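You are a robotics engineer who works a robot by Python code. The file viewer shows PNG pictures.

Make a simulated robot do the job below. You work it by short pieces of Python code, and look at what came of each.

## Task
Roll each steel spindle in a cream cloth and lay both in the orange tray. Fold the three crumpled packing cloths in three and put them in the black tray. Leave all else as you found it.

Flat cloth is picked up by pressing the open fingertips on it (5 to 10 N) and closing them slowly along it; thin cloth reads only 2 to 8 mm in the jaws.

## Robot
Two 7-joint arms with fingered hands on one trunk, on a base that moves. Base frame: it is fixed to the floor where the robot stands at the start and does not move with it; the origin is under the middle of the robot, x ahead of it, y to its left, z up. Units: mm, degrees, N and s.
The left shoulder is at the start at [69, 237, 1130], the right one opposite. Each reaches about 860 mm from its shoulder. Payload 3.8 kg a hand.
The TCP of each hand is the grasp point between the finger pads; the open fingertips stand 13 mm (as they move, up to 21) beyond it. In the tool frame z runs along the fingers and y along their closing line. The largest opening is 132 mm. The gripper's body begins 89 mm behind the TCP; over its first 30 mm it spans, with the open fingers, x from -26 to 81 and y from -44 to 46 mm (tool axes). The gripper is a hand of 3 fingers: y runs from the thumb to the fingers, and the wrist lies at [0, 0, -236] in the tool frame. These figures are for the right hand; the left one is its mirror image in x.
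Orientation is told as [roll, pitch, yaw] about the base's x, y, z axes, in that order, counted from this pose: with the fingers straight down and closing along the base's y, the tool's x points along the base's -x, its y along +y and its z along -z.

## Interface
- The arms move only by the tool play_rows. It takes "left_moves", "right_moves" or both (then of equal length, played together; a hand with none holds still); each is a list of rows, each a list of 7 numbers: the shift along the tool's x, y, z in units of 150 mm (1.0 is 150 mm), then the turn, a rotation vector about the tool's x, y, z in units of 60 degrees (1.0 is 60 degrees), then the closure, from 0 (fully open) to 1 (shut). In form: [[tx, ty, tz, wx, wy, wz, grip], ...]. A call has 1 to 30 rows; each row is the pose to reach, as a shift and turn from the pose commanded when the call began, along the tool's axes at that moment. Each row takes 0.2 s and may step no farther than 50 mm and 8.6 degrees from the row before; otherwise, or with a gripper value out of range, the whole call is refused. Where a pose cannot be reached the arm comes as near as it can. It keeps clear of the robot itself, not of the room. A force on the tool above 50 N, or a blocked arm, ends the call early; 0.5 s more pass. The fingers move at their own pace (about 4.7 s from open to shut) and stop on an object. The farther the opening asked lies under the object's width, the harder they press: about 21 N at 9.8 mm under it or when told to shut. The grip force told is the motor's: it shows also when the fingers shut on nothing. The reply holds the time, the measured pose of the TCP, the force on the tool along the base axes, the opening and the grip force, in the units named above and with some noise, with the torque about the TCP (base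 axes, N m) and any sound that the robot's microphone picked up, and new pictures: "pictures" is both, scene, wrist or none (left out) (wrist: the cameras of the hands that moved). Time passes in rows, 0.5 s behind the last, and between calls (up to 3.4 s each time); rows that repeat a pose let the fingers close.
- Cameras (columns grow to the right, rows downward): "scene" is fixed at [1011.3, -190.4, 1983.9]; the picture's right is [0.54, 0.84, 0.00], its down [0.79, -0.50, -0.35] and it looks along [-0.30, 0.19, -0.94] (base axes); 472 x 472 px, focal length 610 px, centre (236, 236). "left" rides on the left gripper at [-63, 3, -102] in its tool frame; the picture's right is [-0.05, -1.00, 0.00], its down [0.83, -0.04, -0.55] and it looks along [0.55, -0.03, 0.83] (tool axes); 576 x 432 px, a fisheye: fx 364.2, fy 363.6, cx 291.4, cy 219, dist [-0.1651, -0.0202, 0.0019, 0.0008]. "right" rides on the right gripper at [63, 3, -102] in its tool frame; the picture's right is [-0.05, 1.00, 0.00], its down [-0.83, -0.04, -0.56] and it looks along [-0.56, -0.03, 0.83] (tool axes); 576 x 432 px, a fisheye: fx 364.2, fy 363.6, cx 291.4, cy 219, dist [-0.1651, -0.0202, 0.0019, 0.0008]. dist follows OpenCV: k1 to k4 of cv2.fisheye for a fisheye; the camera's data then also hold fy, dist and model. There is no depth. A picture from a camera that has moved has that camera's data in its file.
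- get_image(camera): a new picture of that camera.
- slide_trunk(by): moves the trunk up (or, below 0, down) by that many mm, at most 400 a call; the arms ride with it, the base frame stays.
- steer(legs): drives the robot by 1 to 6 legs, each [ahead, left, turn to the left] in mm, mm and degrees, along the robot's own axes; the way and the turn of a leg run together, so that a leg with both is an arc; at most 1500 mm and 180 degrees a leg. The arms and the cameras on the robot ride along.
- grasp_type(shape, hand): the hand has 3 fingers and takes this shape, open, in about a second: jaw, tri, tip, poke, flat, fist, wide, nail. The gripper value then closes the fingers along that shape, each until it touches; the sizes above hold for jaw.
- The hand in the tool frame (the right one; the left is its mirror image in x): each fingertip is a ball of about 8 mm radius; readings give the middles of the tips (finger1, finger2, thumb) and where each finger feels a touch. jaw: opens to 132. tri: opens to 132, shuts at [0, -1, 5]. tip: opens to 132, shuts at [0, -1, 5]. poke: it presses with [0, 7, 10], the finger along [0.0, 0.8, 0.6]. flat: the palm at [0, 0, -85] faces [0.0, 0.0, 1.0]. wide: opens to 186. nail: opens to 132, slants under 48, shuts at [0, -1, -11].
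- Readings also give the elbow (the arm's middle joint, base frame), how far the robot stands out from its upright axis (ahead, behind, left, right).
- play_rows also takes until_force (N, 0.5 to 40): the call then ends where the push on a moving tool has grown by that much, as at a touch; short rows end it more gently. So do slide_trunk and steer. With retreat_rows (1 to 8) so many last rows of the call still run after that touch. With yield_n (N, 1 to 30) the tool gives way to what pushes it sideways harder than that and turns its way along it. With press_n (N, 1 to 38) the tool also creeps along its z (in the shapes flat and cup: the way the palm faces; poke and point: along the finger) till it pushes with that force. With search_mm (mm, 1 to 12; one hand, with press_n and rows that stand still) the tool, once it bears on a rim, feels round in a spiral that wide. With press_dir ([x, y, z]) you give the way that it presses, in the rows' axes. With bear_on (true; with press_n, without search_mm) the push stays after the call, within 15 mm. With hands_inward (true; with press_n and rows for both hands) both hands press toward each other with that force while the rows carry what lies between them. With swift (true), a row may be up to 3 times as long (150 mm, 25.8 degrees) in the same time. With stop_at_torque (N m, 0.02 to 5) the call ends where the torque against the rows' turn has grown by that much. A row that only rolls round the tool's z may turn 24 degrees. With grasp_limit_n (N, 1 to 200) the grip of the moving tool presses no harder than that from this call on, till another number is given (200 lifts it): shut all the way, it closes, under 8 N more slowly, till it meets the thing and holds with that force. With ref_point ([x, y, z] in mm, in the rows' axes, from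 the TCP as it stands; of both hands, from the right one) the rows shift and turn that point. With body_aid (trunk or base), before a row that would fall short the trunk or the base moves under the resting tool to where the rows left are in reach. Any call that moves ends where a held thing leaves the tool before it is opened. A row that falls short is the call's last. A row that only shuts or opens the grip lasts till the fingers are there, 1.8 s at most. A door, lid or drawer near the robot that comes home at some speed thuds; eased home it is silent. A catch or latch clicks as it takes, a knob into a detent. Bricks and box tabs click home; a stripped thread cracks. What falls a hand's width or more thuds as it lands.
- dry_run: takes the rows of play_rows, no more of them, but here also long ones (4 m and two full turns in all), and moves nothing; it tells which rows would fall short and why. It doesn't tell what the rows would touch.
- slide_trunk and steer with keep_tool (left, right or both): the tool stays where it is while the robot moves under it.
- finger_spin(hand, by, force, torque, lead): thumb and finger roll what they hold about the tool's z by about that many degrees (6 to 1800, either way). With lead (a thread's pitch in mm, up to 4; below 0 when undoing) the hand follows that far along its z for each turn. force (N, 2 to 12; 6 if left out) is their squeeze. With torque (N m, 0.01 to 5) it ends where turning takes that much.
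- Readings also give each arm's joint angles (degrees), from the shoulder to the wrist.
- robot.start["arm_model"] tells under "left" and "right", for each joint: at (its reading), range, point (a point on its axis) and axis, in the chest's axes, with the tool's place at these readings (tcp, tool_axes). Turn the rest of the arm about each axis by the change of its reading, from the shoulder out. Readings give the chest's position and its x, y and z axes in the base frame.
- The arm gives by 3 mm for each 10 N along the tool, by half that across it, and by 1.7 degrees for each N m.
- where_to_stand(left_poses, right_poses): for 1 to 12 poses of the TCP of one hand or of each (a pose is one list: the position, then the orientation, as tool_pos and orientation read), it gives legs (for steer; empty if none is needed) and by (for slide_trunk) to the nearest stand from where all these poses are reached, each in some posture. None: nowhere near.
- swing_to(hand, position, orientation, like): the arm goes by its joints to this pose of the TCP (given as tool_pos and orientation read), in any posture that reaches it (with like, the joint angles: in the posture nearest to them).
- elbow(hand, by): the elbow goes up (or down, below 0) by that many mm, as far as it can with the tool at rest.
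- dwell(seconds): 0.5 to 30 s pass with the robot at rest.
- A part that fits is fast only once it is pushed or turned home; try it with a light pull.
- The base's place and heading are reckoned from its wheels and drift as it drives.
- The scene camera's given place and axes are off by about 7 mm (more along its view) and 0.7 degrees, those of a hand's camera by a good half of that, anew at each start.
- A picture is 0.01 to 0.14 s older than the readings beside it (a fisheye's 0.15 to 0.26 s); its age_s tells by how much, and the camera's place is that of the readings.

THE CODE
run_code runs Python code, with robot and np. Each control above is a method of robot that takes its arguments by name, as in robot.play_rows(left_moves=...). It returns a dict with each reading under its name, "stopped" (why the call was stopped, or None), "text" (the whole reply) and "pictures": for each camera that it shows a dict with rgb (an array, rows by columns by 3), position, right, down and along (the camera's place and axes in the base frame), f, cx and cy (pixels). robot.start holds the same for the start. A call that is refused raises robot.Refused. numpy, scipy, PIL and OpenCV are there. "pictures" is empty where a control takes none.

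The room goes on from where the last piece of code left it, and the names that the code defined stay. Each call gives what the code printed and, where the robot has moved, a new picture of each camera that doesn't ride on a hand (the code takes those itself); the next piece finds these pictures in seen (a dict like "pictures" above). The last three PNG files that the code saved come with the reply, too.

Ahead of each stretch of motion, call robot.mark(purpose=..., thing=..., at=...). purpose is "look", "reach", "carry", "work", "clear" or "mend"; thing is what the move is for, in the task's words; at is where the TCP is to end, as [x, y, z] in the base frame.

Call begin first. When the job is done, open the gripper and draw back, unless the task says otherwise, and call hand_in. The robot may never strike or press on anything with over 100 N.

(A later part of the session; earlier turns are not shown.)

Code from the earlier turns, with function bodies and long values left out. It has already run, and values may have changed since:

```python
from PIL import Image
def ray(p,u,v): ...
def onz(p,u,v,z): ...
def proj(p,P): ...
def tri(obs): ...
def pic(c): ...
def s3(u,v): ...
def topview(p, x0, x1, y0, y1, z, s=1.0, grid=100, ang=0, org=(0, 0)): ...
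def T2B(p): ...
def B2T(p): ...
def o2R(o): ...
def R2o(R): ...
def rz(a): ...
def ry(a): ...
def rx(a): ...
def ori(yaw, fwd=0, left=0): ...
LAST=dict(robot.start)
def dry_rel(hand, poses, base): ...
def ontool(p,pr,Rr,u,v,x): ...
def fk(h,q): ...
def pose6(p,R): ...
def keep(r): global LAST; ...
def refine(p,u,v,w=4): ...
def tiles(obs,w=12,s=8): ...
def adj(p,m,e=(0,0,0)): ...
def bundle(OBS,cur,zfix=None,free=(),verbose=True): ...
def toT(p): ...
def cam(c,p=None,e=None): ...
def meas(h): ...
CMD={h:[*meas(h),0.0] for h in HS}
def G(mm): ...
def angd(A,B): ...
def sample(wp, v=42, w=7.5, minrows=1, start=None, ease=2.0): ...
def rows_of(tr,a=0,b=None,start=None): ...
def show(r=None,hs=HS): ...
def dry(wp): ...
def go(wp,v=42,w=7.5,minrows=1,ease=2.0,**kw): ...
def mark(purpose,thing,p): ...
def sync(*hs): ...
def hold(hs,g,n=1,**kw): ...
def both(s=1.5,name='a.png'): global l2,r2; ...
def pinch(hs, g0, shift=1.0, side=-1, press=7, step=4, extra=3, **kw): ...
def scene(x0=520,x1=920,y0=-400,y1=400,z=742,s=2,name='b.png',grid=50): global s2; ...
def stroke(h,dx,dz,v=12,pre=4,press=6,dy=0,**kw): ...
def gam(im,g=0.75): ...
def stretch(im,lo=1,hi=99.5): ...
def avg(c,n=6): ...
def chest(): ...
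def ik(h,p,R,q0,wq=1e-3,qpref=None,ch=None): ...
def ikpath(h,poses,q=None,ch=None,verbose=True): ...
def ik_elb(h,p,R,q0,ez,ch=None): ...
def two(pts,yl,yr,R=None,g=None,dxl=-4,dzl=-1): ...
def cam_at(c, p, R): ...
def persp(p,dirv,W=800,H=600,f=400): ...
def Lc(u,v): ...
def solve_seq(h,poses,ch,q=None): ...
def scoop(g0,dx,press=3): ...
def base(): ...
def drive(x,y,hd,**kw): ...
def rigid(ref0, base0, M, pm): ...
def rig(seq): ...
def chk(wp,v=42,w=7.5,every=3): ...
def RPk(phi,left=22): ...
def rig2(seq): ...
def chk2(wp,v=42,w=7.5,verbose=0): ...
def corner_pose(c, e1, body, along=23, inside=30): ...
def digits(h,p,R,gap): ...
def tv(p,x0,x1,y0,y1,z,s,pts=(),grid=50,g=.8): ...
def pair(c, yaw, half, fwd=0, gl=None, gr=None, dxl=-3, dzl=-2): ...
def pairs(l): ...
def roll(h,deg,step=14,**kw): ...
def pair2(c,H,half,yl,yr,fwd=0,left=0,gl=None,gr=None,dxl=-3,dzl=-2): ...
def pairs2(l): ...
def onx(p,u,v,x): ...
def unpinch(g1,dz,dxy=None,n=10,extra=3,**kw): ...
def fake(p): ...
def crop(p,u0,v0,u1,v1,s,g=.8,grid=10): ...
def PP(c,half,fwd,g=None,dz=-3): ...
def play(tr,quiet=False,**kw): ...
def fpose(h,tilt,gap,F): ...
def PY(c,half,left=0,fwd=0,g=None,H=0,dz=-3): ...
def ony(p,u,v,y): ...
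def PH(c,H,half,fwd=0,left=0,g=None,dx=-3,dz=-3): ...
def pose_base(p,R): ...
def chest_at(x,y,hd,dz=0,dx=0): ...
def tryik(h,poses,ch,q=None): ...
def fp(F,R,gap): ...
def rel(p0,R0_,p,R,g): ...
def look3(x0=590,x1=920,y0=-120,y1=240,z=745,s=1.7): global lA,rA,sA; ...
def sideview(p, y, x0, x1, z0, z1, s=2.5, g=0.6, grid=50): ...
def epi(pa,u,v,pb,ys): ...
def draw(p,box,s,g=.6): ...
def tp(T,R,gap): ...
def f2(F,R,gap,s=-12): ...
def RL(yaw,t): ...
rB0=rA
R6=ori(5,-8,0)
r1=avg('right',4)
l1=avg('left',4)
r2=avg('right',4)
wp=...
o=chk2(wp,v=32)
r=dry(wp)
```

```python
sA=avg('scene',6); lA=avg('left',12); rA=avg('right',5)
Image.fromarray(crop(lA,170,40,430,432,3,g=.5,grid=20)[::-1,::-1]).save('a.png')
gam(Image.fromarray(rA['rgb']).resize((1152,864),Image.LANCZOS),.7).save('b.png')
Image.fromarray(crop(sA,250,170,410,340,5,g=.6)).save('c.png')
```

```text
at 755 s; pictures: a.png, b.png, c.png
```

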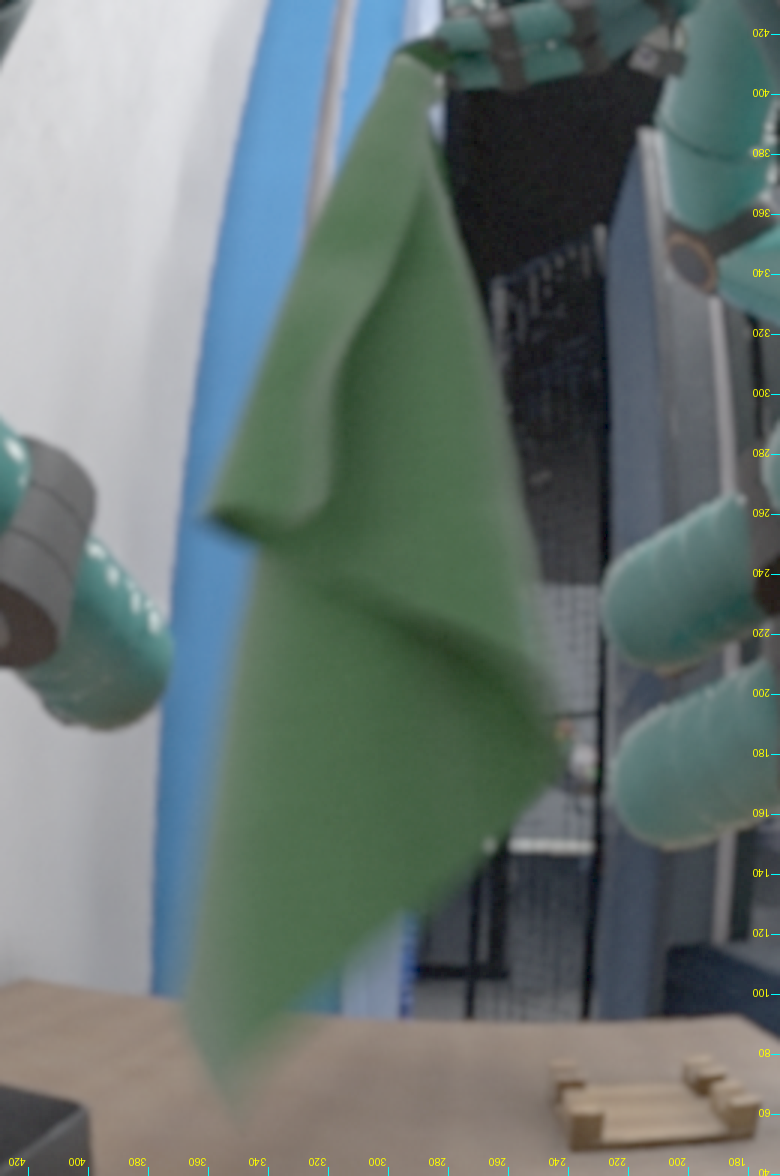

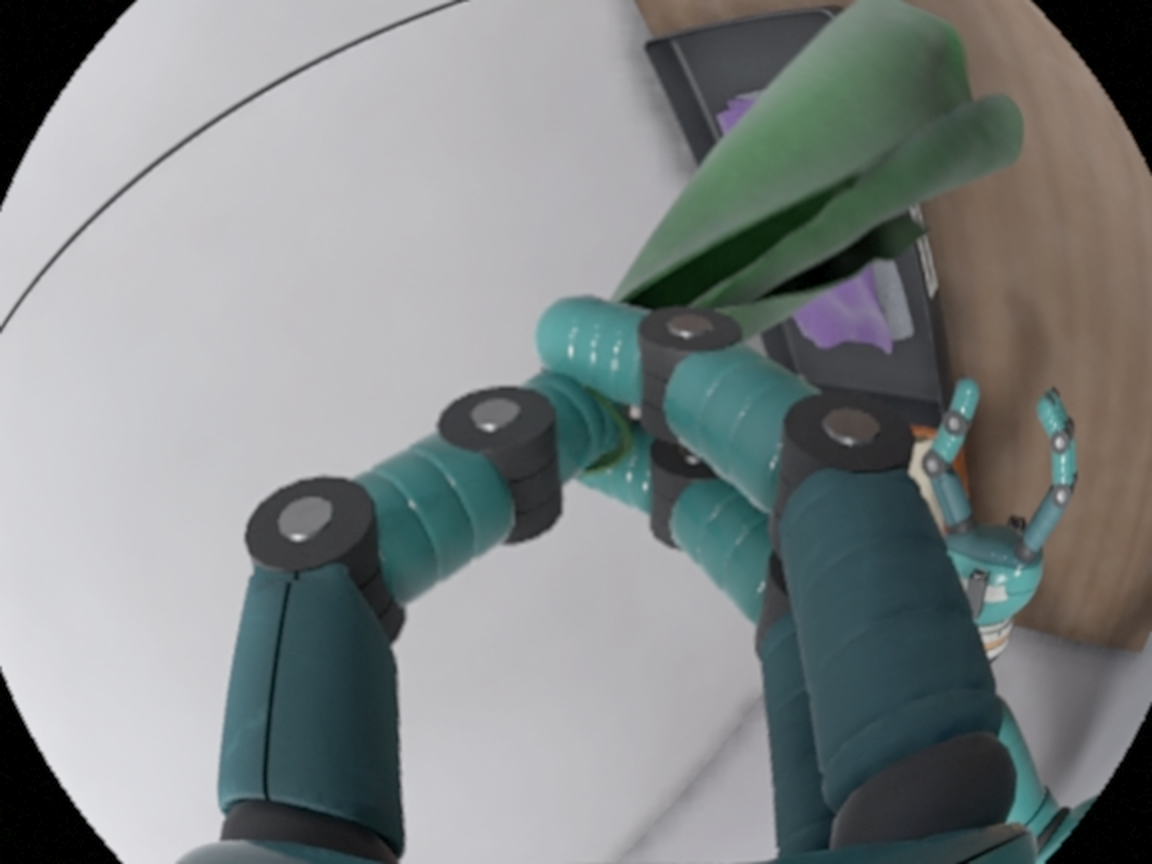

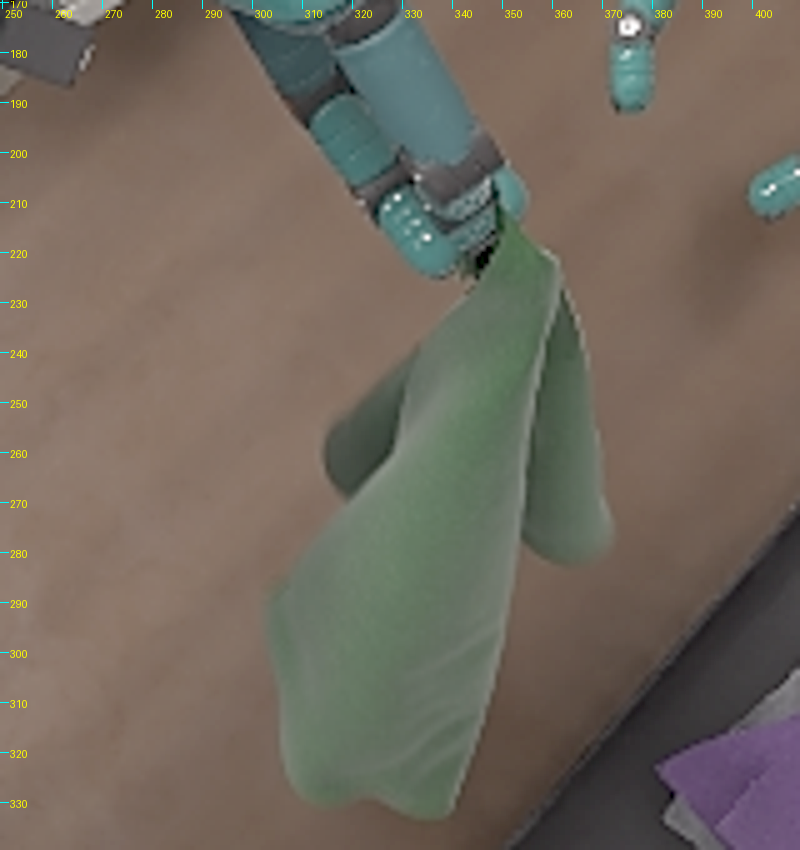

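```python
sA=avg('scene',8); lA=avg('left',12); rA=avg('right',6)
Image.fromarray(crop(lA,190,40,410,432,3,g=.5,grid=20)[::-1,::-1]).save('a.png')
Image.fromarray(crop(rA,290,0,540,200,5,g=.55)).save('b.png')
Image.fromarray(crop(sA,270,190,400,350,6,g=.6)).save('c.png')
```

```text
at 758 s; pictures: a.png, b.png, c.png
```

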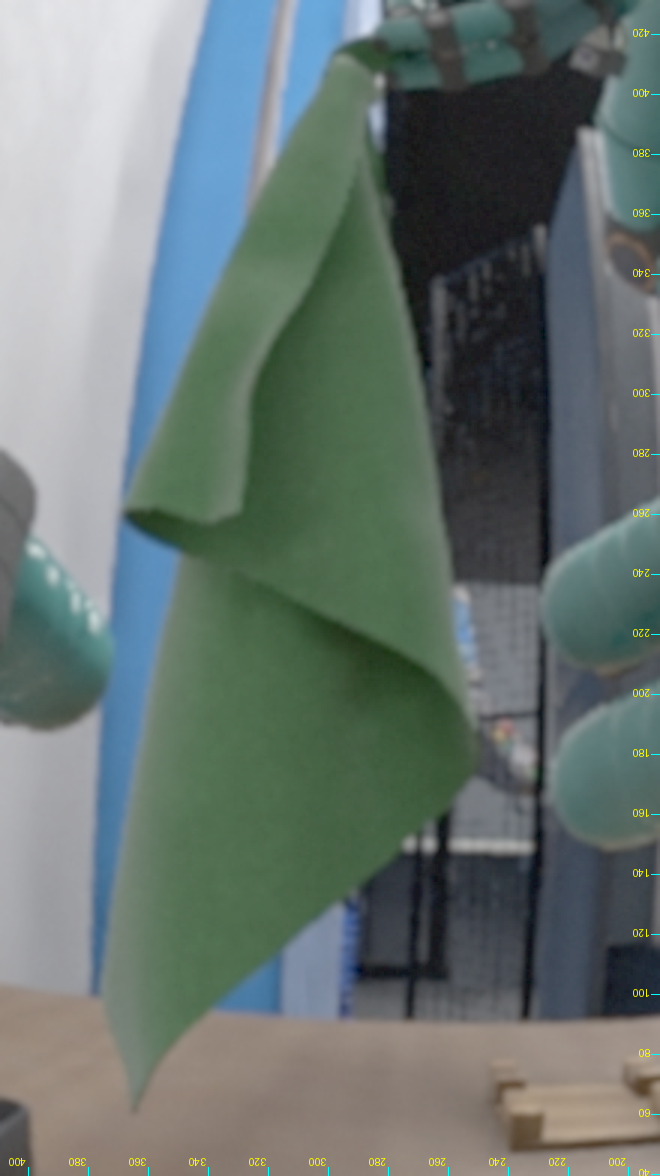

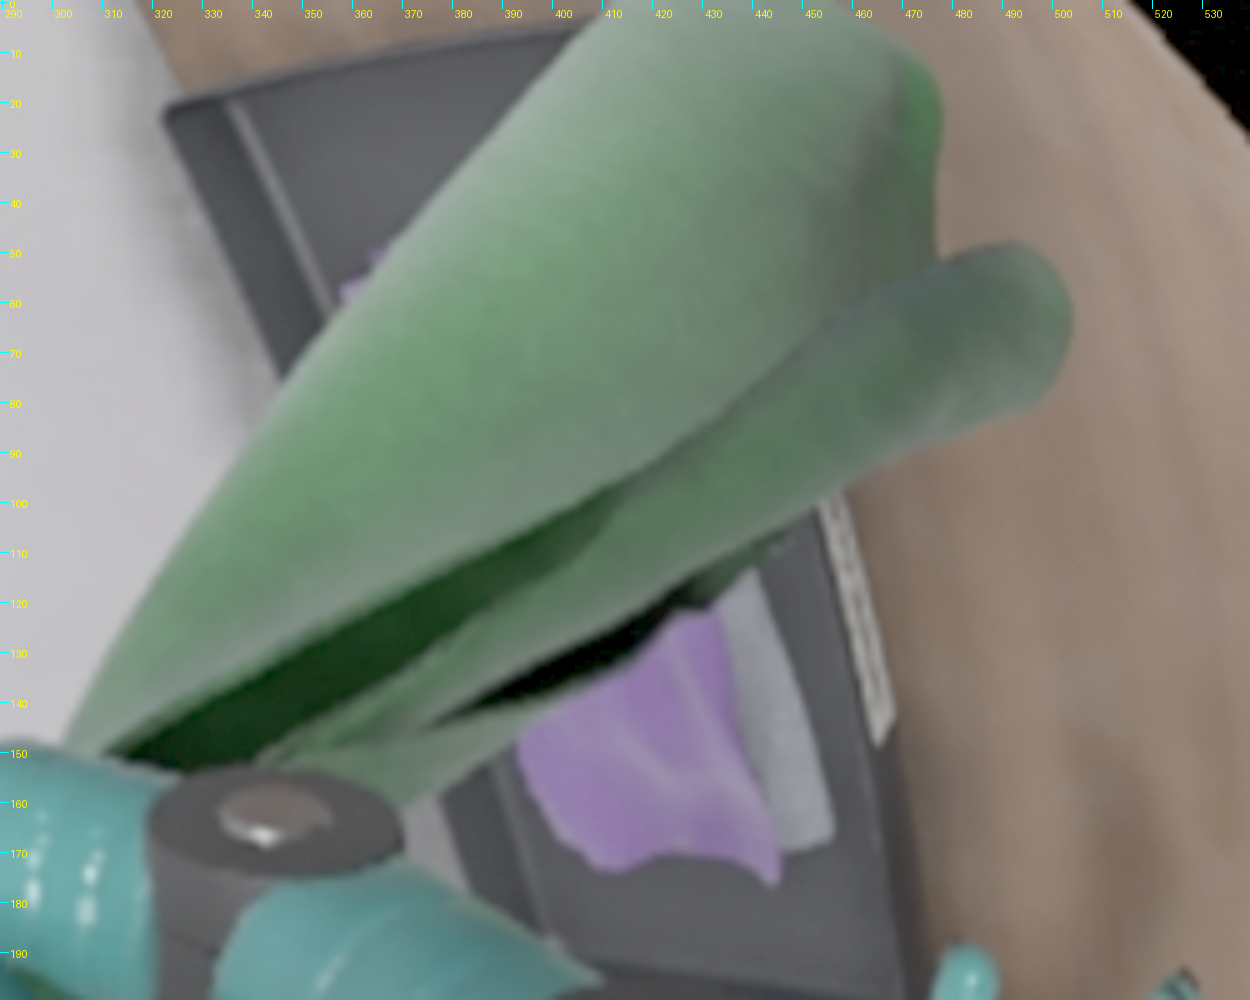

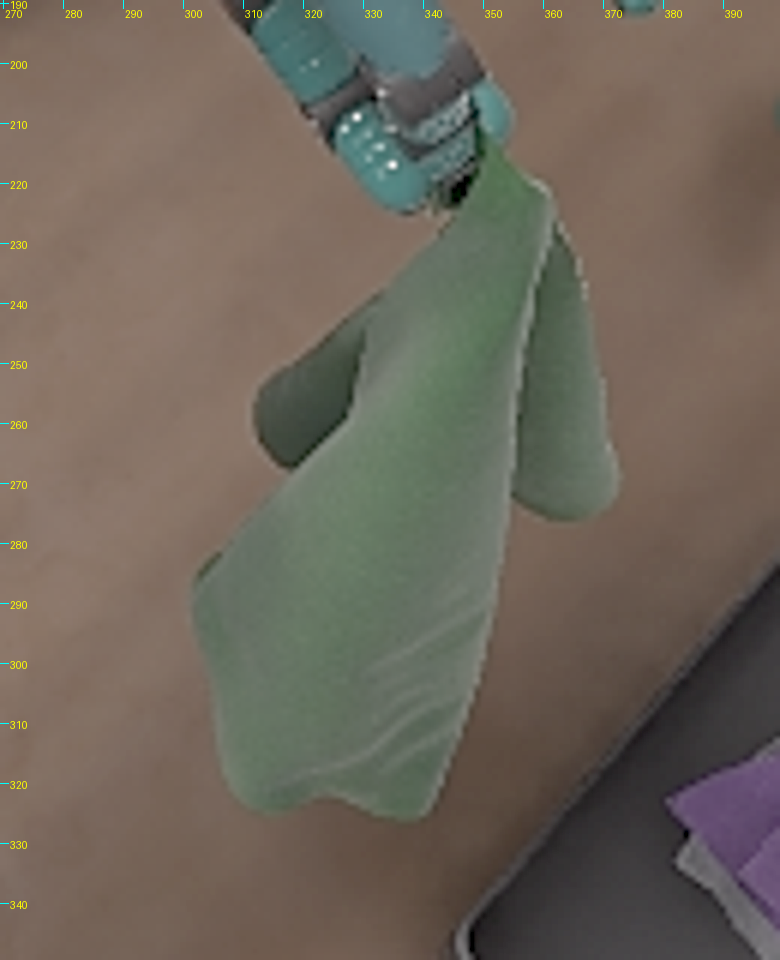

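```python
print('G4',tri([(lA,328.5,260),(rA,447,106)]),tri([(lA,328.5,260),(rA,432,120)]))
print('fold',tri([(lA,367,260),(sA,372,269)]))
print('lobe2',tri([(lA,251,180),(rA,503,63)]),tri([(lA,251,180),(sA,312,259)]))
for y in (-50,-70,-90,-110): P=ony(lA,328.5,260,y);print(y,P.round(0),proj(rA,P).round(0),proj(sA,P).round(0))
print('C1',[ony(lA,364,61,y).round(0) for y in (-100,-140,-180)])
```

```text
G4 (array([835.5, -44.7, 978.4]), [5.0, 5.0]) (array([843.2, -36.9, 983.5]), [15.9, 15.9])
fold (array([867.5, -49. , 976.2]), [3.4, 3.4])
lobe2 (array([769.2, -76.2, 918.5]), [4.1, 4.1]) (array([769.3, -83.9, 917.4]), [4.9, 4.9])
-50 [832. -50. 977.] [[453.  99.]] [[354. 255.]]
-70 [835. -70. 983.] [[443.  82.]] [[348. 263.]]
-90 [838. -90. 988.] [[433.  64.]] [[343. 272.]]
-110 [ 841. -110.  993.] [[421.  46.]] [[337. 280.]]
C1 [array([ 864., -100.,  793.]), array([ 873., -140.,  780.]), array([ 881., -180.,  767.])]
at 758 s; pictures: none, as the robot has not moved
```

```python
Rh=rz(-55)@ori(70,44)
Rg=rz(28)@ori(90,0,-72)
wp={'right':[((795,-110,1212),rz(-30)@ori(70,44),1.0),((795,-110,1212),Rh,1.0)],
    'left':[((800,70,975),rz(14)@ori(90,0,-69),G(34)),((824,-18,1030),Rg,G(34))]}
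o=chk2(wp,v=24,w=5.5);r=dry(wp)
if 'every row' in r['text'] and o['left'][1][:,1].max()<542:
    mark('mend','green packing cloth',(875,-112,1000))
    go(wp,v=24,w=5.5)
```

```text
right 12 rows; maxerr 0.0 at 7 margins [ 8. 69. 51. 23. 60.  0. 96.] elbow min [ 610. -391. 1306.] max [ 631. -261. 1374.] q end [ 162.   46.  -96.   97.  104. -115.  -36.]
left 12 rows; maxerr 0.2 at 8 margins [71. 62. 63. 13. 34. 75. 45.] elbow min [ 575.  467. 1051.] max [ 652.  535. 1155.] q end [  80.   64.  -48.  131. -130.   35.  127.]
DRY: ['every row is in reach']
t 760.5 stopped: None
 right: p [ 795.9 -109.7 1212. ] cmd err [0.9 0.3 0. ] 0.3deg F [ 0.6  0.9 -1.5] gap 0.0 grip 21.1 elbow [ 613. -260. 1372.] q [161.3, 46.3, -95.7, 96.4, 103.1, -115.6, -35.9]
 left: p [ 825.6  -18.1 1027.6] cmd err [ 1.6 -0.1 -2.4] 0.5deg F [-0.5  0.2 -1.2] gap 34.3 grip 0.1 elbow [ 650.  414. 1274.] q [141.8, 66.6, -125.0, 130.7, -33.1, -24.4, 52.3]
 > left joints allow a turn about the tool's z of: [250.0, -290.0]
 > right joints allow a turn about the tool's z of: [210.0, -130.0]
 > stops so far: 1, the hardest at 51 N
at 761 s; pictures: scene
```

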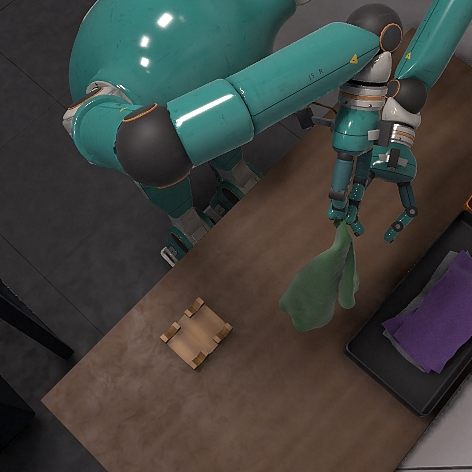

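```python
lA=cam('left')
Image.fromarray(crop(lA,150,0,450,432,2,g=.5,grid=20)[::-1,::-1]).save('a.png')
```

```text
at 761 s; pictures: a.png
```

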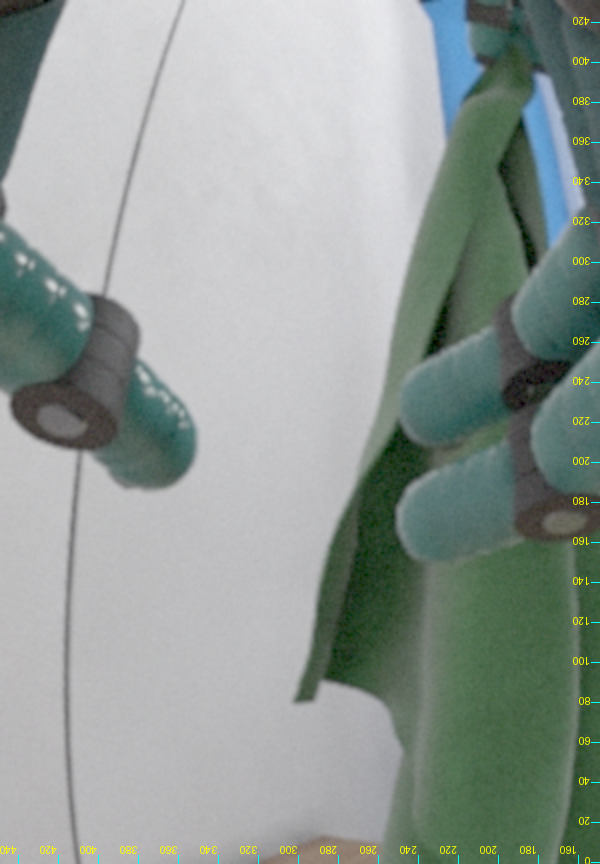

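```python
sA=avg('scene',8); lA=avg('left',12); rA=avg('right',6)
Image.fromarray(crop(lA,150,0,450,432,3,g=.5,grid=20)[::-1,::-1]).save('a.png')
Image.fromarray(crop(rA,290,0,560,260,4,g=.55)).save('b.png')
Image.fromarray(crop(sA,260,190,410,350,6,g=.6)).save('c.png')
```

```text
at 763 s; pictures: a.png, b.png, c.png
```

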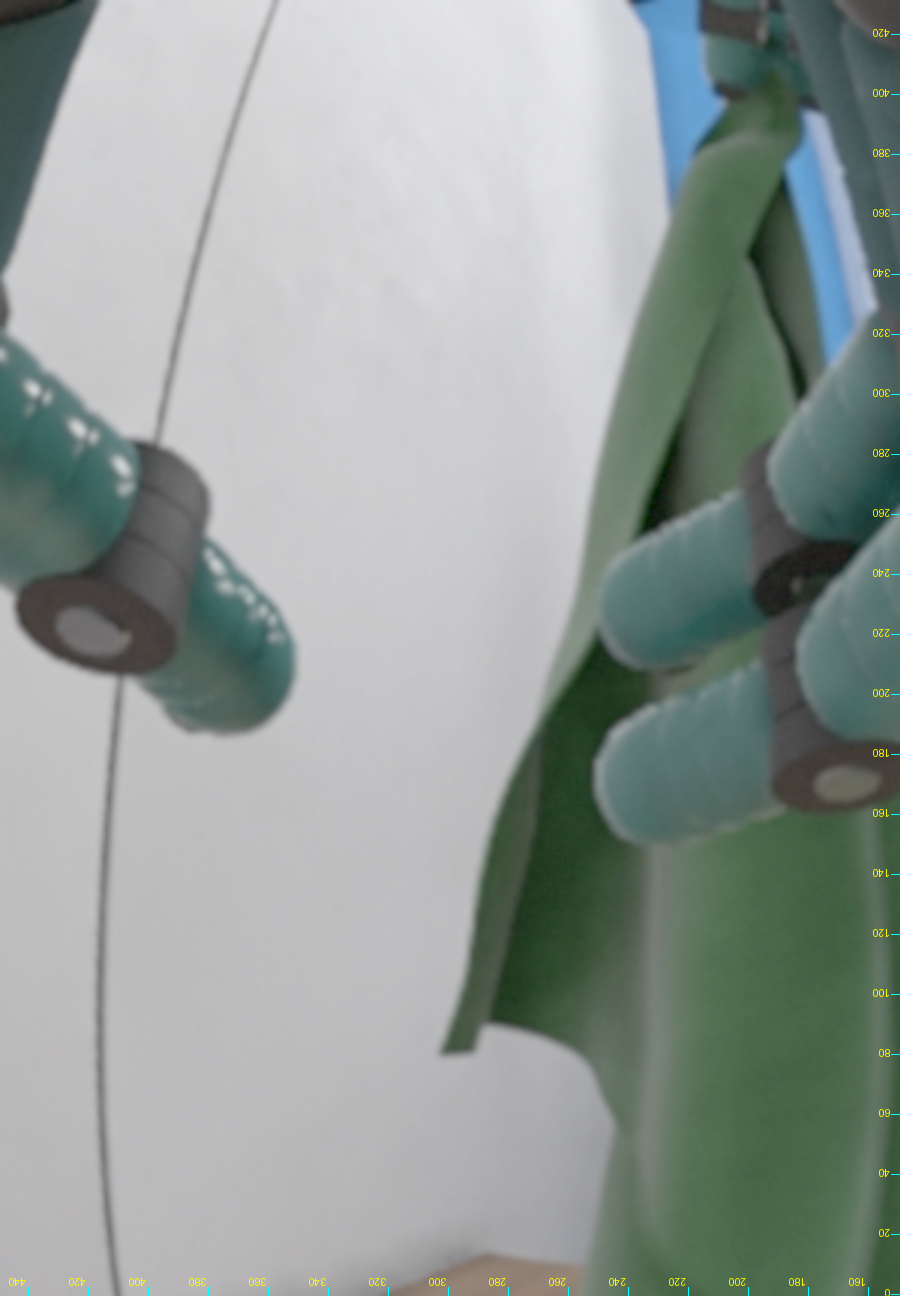

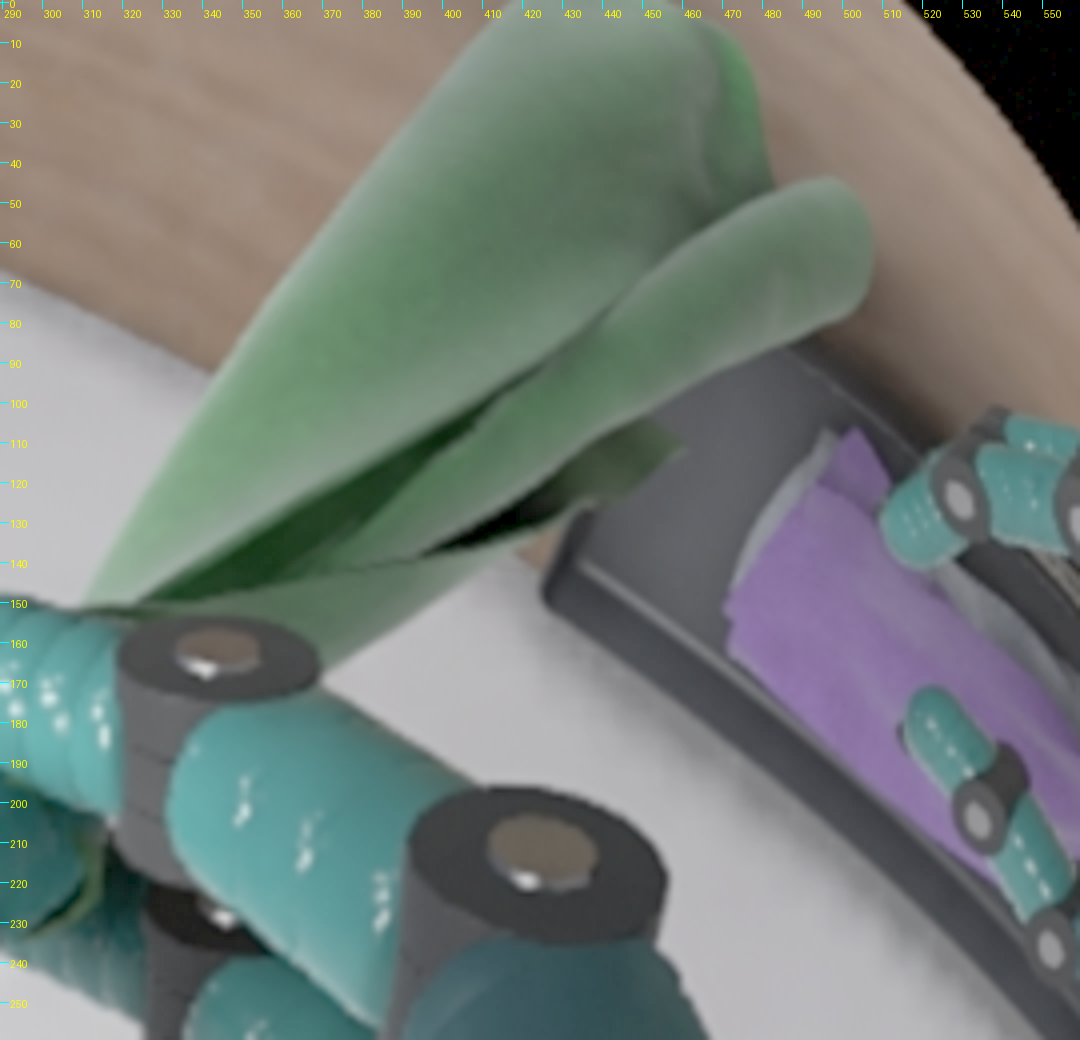

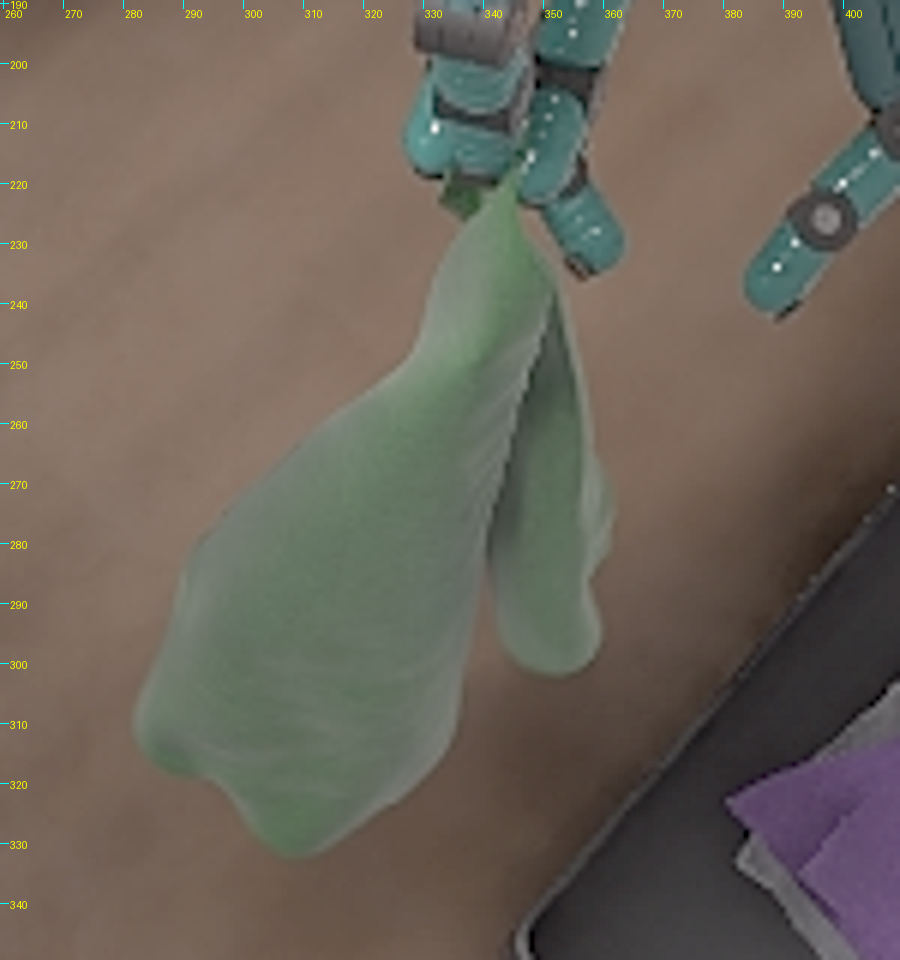

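```python
lB2=lA
print('G4',tri([(lA,302,80),(rA,461,112)]),tri([(lA,302,80),(sA,361.5,276)]),tri([(lA,302,80),(sA,360,281)]))
print('bend',tri([(lA,291,81),(rA,452,104)]),tri([(lA,291,81),(sA,357,286)]))
print('fold back',tri([(lA,270,88),(sA,352,302)]))
print('edge up',tri([(lA,283,160),(rA,436,126)]),tri([(lA,283,160),(sA,359,266)]))
print([ (d.round(0),proj(rA,d)[0].round(0),proj(sA,d)[0].round(0)) for d in digits('left',*meas('left'),LAST['left_finger_gap'])])
```

```text
G4 (array([873.3, -93.5, 972. ]), [3.0, 3.0]) (array([861.9, -71.6, 974.3]), [3.9, 3.9]) (array([866. , -79.7, 973.1]), [3.4, 3.4])
bend (array([ 872. , -104.8,  971.7]), [2.5, 2.5]) (array([866.8, -90.6, 972.9]), [4.6, 4.6])
fold back (array([ 874. , -121.1,  975.1]), [9.3, 9.3])
edge up (array([ 871.3, -105.2, 1021.6]), [3.8, 3.8]) (array([ 852.7,  -74.8, 1016.2]), [1.4, 1.4])
[(array([ 808.,  -37., 1038.]), array([524., 125.]), array([353., 229.])), (array([ 804.,  -31., 1015.]), array([532., 116.]), array([352., 230.])), (array([ 850.,  -10., 1026.]), array([529., 174.]), array([382., 236.]))]
at 763 s; pictures: none, as the robot has not moved
```

```python
print('G4',tri([(lA,302,80),(rA,466.5,106)]),tri([(lA,302,80),(sA,356.5,276)]),tri([(lA,302,80),(sA,355,281)]))
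print('bend',tri([(lA,291,81),(rA,457.5,98)]),tri([(lA,291,81),(sA,352,286)]))
print('fold back',tri([(lA,270,88),(sA,347,302)]))
print('edge up',tri([(lA,283,160),(rA,441.5,120)]),tri([(lA,283,160),(sA,354,266)]))
for uv in [(302,80),(293,105),(290,130),(283,160),(269,192)]:
    print(uv,[ony(lA,*uv,y).round(0) for y in (-85,-95,-105)])
print('behind',[ony(lA,232,110,y).round(0) for y in (-80,-100,-120)])
```

```text
G4 (array([867.1, -89.5, 971.2]), [0.7, 0.7]) (array([859.1, -75. , 973.6]), [0.2, 0.2]) (array([863.2, -83. , 972.4]), [0.8, 0.8])
bend (array([ 865.9, -100.8,  970.8]), [1.2, 1.2]) (array([864. , -94.1, 972.2]), [0.4, 0.4])
fold back (array([ 871.3, -124.8,  974.4]), [5.3, 5.3])
edge up (array([ 866.6, -101.9, 1019.6]), [0.9, 0.9]) (array([ 850. ,  -78.3, 1015.9]), [2.6, 2.6])
(302, 80) [array([865., -85., 972.]), array([871., -95., 971.]), array([ 877., -105.,  969.])]
(293, 105) [array([861., -85., 987.]), array([866., -95., 986.]), array([ 872., -105.,  986.])]
(290, 130) [array([ 860.,  -85., 1001.]), array([ 865.,  -95., 1001.]), array([ 871., -105., 1001.])]
(283, 160) [array([ 857.,  -85., 1017.]), array([ 862.,  -95., 1018.]), array([ 867., -105., 1020.])]
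(269, 192) [array([ 849.,  -85., 1034.]), array([ 854.,  -95., 1036.]), array([ 859., -105., 1038.])]
behind [array([825., -80., 992.]), array([ 832., -100.,  991.]), array([ 839., -120.,  990.])]
at 763 s; pictures: none, as the robot has not moved
```

```python
Rg=rz(19)@ori(90,0,-72)
C=np.array([868,-104,994.]);P=C-Rg@np.array([0,0,4.5])-[1.5,0,-2.5]
wp={'left':[(P-Rg@np.array([0,0,38.]),Rg,G(26)),(P,Rg,G(26))]}
r=dry(wp)
if 'every row' in r['text']:
    mark('reach','green packing cloth',P)
    go(wp,v=[20,13])
    l1=avg('left',4);r1=avg('right',4)
    Image.fromarray(crop(l1,190,60,400,340,4,g=.5,grid=20)[::-1,::-1]).save('d.png')
    Image.fromarray(crop(r1,380,40,540,200,6,g=.55)).save('e.png')
    print([d.round(0) for d in digits('left',*meas('left'),26)])
```

```text
DRY: ['every row is in reach']
t 764.5 stopped: None
 left: p [ 866.2 -100.4  994.6] cmd err [ 1.1 -0.4 -3.3] 0.6deg F [-0.   0.3 -0.3] gap 25.5 grip 0.0 elbow [ 708.  365. 1204.] q [124.4, 54.0, -106.9, 110.3, -45.0, -11.2, 57.6]
 > left joints allow a turn about the tool's z of: [270.0, -300.0]
 > stops so far: 1, the hardest at 51 N
[array([ 849., -115., 1005.]), array([ 847., -108.,  982.]), array([887., -97., 993.])]
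at 765 s; pictures: scene, d.png, e.png
```

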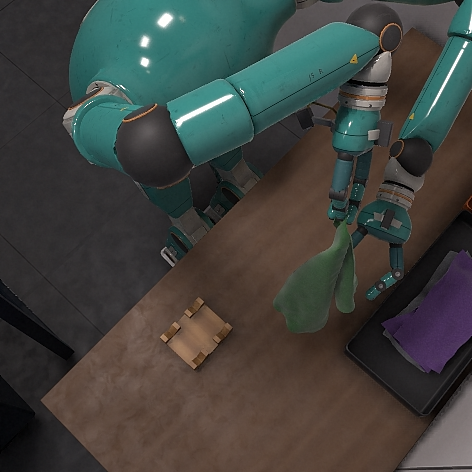

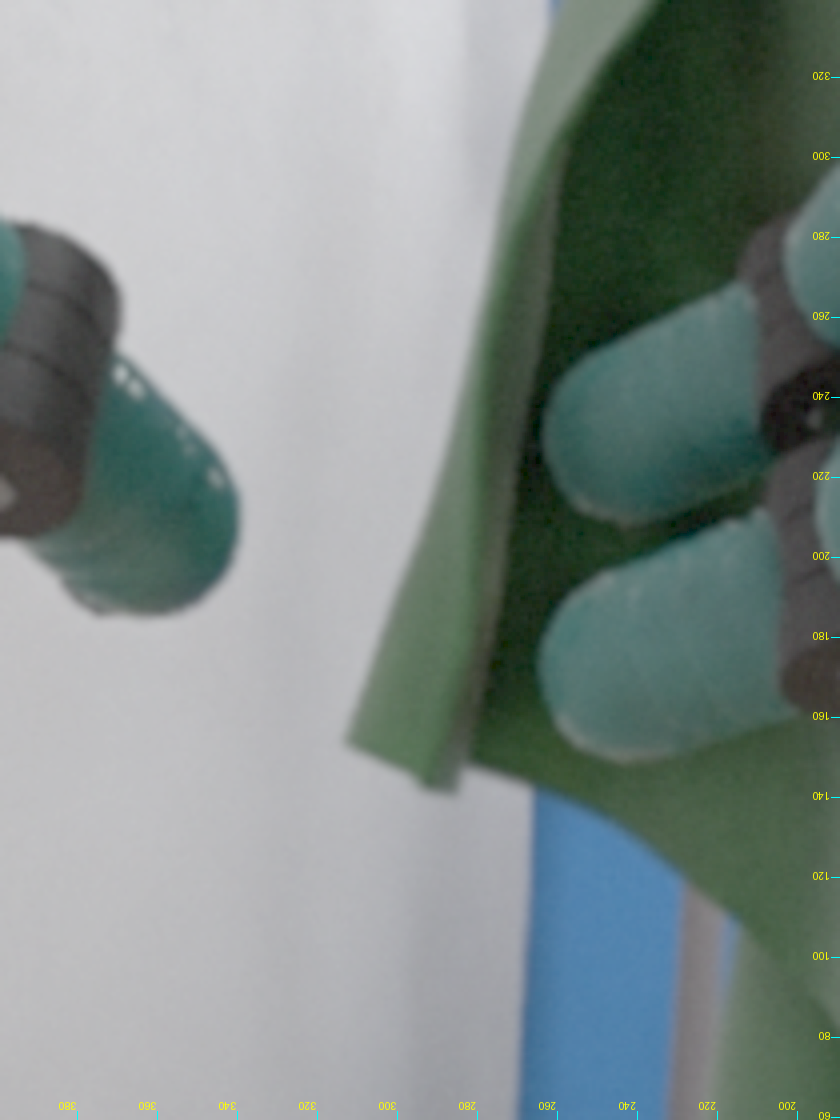

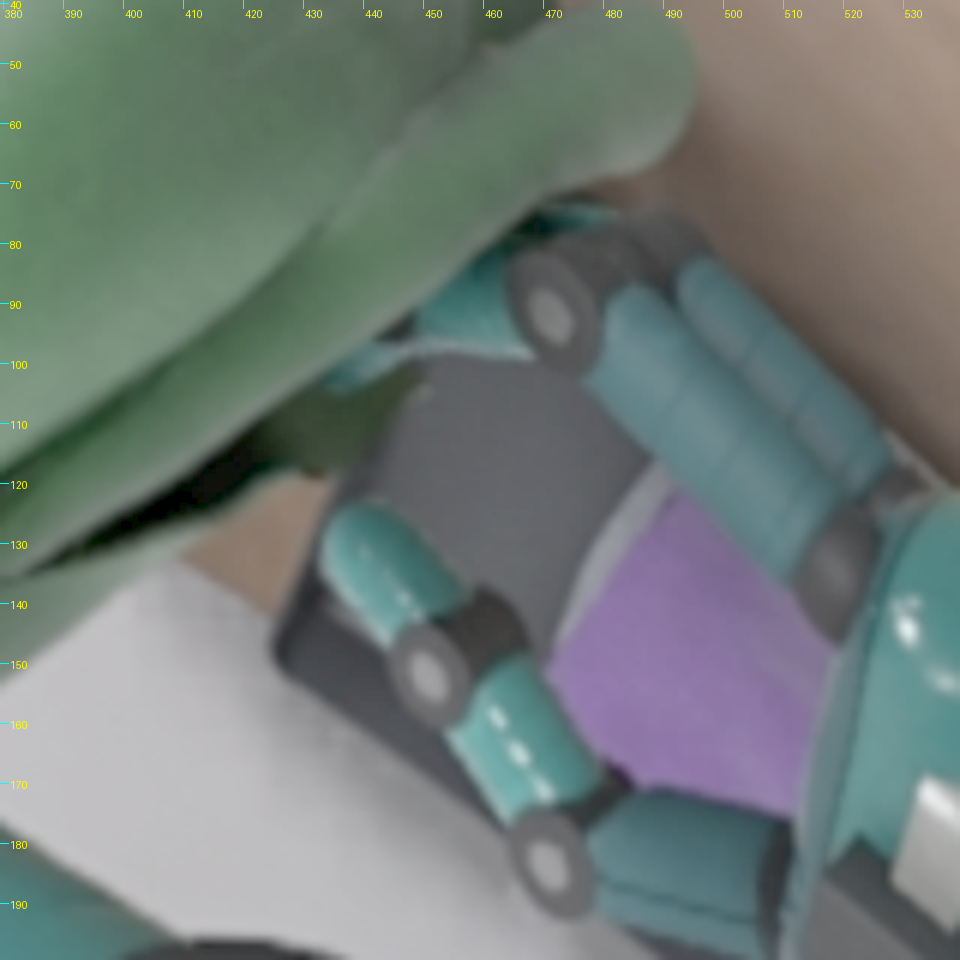

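```python
l1=avg('left',8);r1=avg('right',8);s1=avg('scene',8)
p,R=meas('left')
D=digits('left',p,R,25.5);print([proj(r1,d)[0].round(0) for d in D],[proj(s1,d)[0].round(0) for d in D])
for a in [(313,154),(286,141)]:
    X,e=tri([(l1,*a),(r1,452+5.5,104-6)]);print(a,X,e,'tool',(R.T@(X-p)).round(1))
for a in [(280,180),(272,230),(262,300)]:
    for b in [(436,119),(425,120)]:
        X,e=tri([(l1,*a),(r1,b[0]+5.5,b[1]-6)]);print(a,b,X,e,'tool',(R.T@(X-p)).round(1))
Image.fromarray(crop(s1,320,240,400,330,10,g=.6)).save('f.png')
Image.fromarray(crop(r1,395,75,485,150,11,g=.45)).save('e.png')
```

```text
[array([439.,  90.]), array([454.,  84.]), array([448., 126.])] [array([340., 284.]), array([340., 284.]), array([363., 293.])]
(313, 154) [868.  -99.5 972.6] [4.1, 4.1] tool [-20.9  -2.1   6.7]
(286, 141) [ 863.8 -101.4  970.9] [0.7, 0.7] tool [-22.4   2.5   7.7]
(280, 180) (436, 119) [ 872.1 -110.3  989.2] [7.8, 7.8] tool [-1.5 -2.3 12.4]
(280, 180) (425, 120) [ 877.  -119.9  991.8] [9.6, 9.6] tool [ 4.3 -3.8 21.7]
(272, 230) (436, 119) [ 865.9 -107.4 1004.9] [4.3, 4.3] tool [11.8  2.7  3. ]
(272, 230) (425, 120) [ 870.  -116.3 1008.6] [5.7, 5.7] tool [18.4  1.8 11. ]
(262, 300) (436, 119) [ 856.9 -102.6 1026.9] [0.8, 0.8] tool [ 30.3   9.7 -11.1]
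(262, 300) (425, 120) [ 860.1 -110.5 1031.9] [0.1, 0.1] tool [37.7  9.3 -4.6]
at 768 s; pictures: f.png, e.png
```

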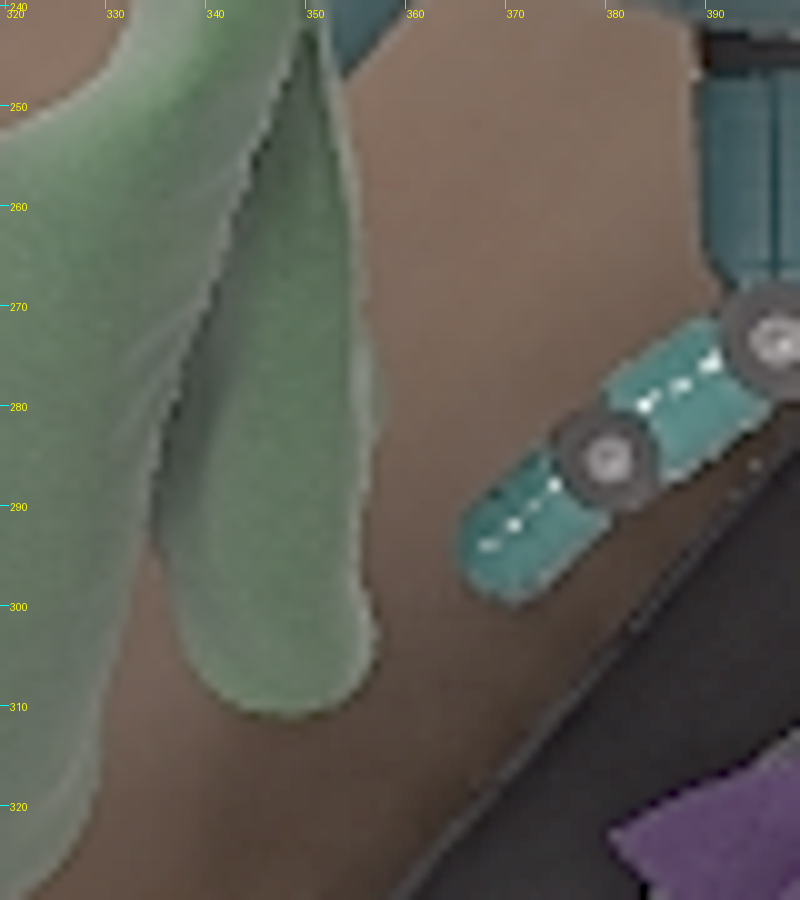

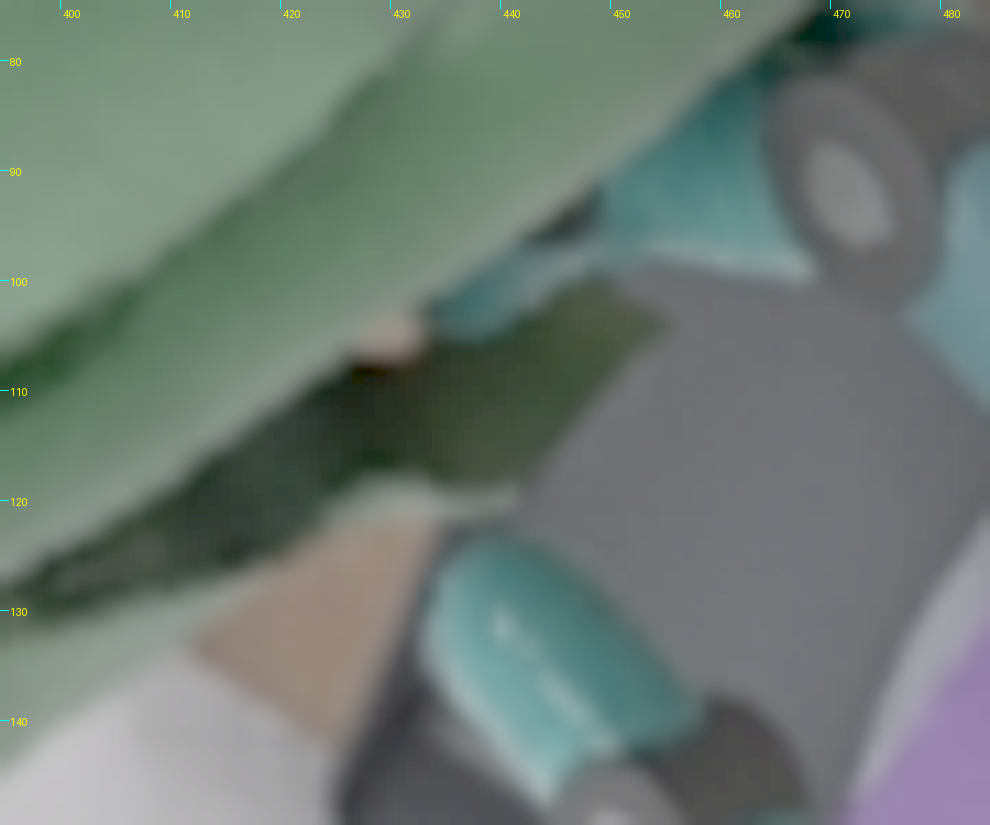

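```python
Rg=rz(-3)@ori(90,0,-72)
C=np.array([867,-109,992.]);P=C-Rg@np.array([0,0,4.5])-[1.1,0,-3]
wp={'left':[(P,Rg,G(22))]}
r=dry(wp)
if 'every row' in r['text']:
    go(wp,v=10,w=4.5)
    l1=cam('left');Image.fromarray(crop(l1,190,60,400,340,3,g=.5,grid=20)[::-1,::-1]).save('d.png')
```

```text
DRY: ['every row is in reach']
t 769.8 stopped: None
 left: p [ 867.4 -105.1  993.1] cmd err [ 1.3 -0.4 -3.3] 0.4deg F [ 0.   0.  -0.6] gap 22.0 grip 0.0 elbow [ 714.  367. 1053.] q [92.4, 46.0, -61.3, 88.8, -46.8, 37.9, 32.6]
 > left joints allow a turn about the tool's z of: [220.0, -220.0]
 > stops so far: 1, the hardest at 51 N
at 770 s; pictures: scene, d.png
```

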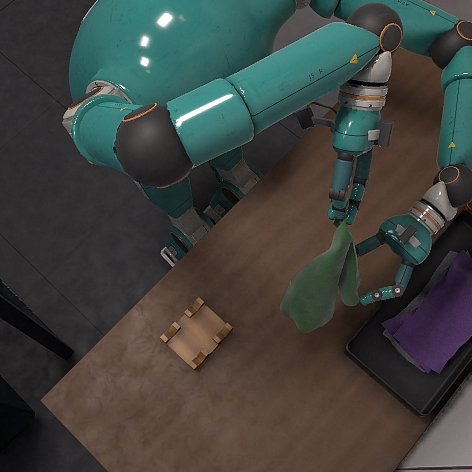

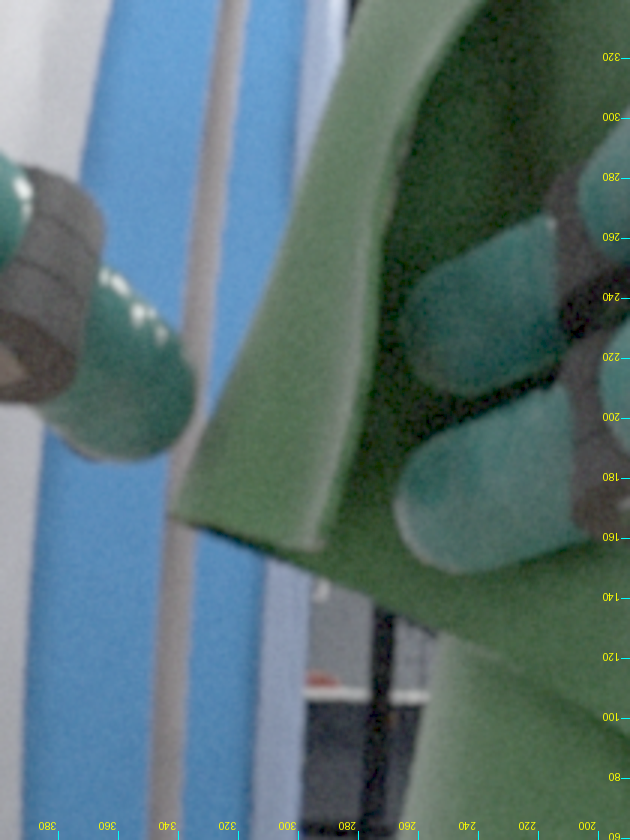

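```python
l1=avg('left',8);r1=avg('right',8);s1=avg('scene',6)
p,R=meas('left');D=digits('left',p,R,22);print([d.round(0) for d in D],[(proj(r1,d)[0]+[-6,6]).round(0) for d in D])
Image.fromarray(crop(l1,190,60,400,340,4,g=.5,grid=20)[::-1,::-1]).save('d.png')
Image.fromarray(crop(r1,395,65,495,155,10,g=.45)).save('e.png')
Image.fromarray(crop(s1,320,240,400,330,10,g=.6)).save('f.png')
```

```text
[array([ 848., -113., 1003.]), array([ 848., -105.,  980.]), array([ 886., -110.,  992.])] [array([437.,  96.]), array([450.,  93.]), array([431., 123.])]
at 771 s; pictures: d.png, e.png, f.png
```

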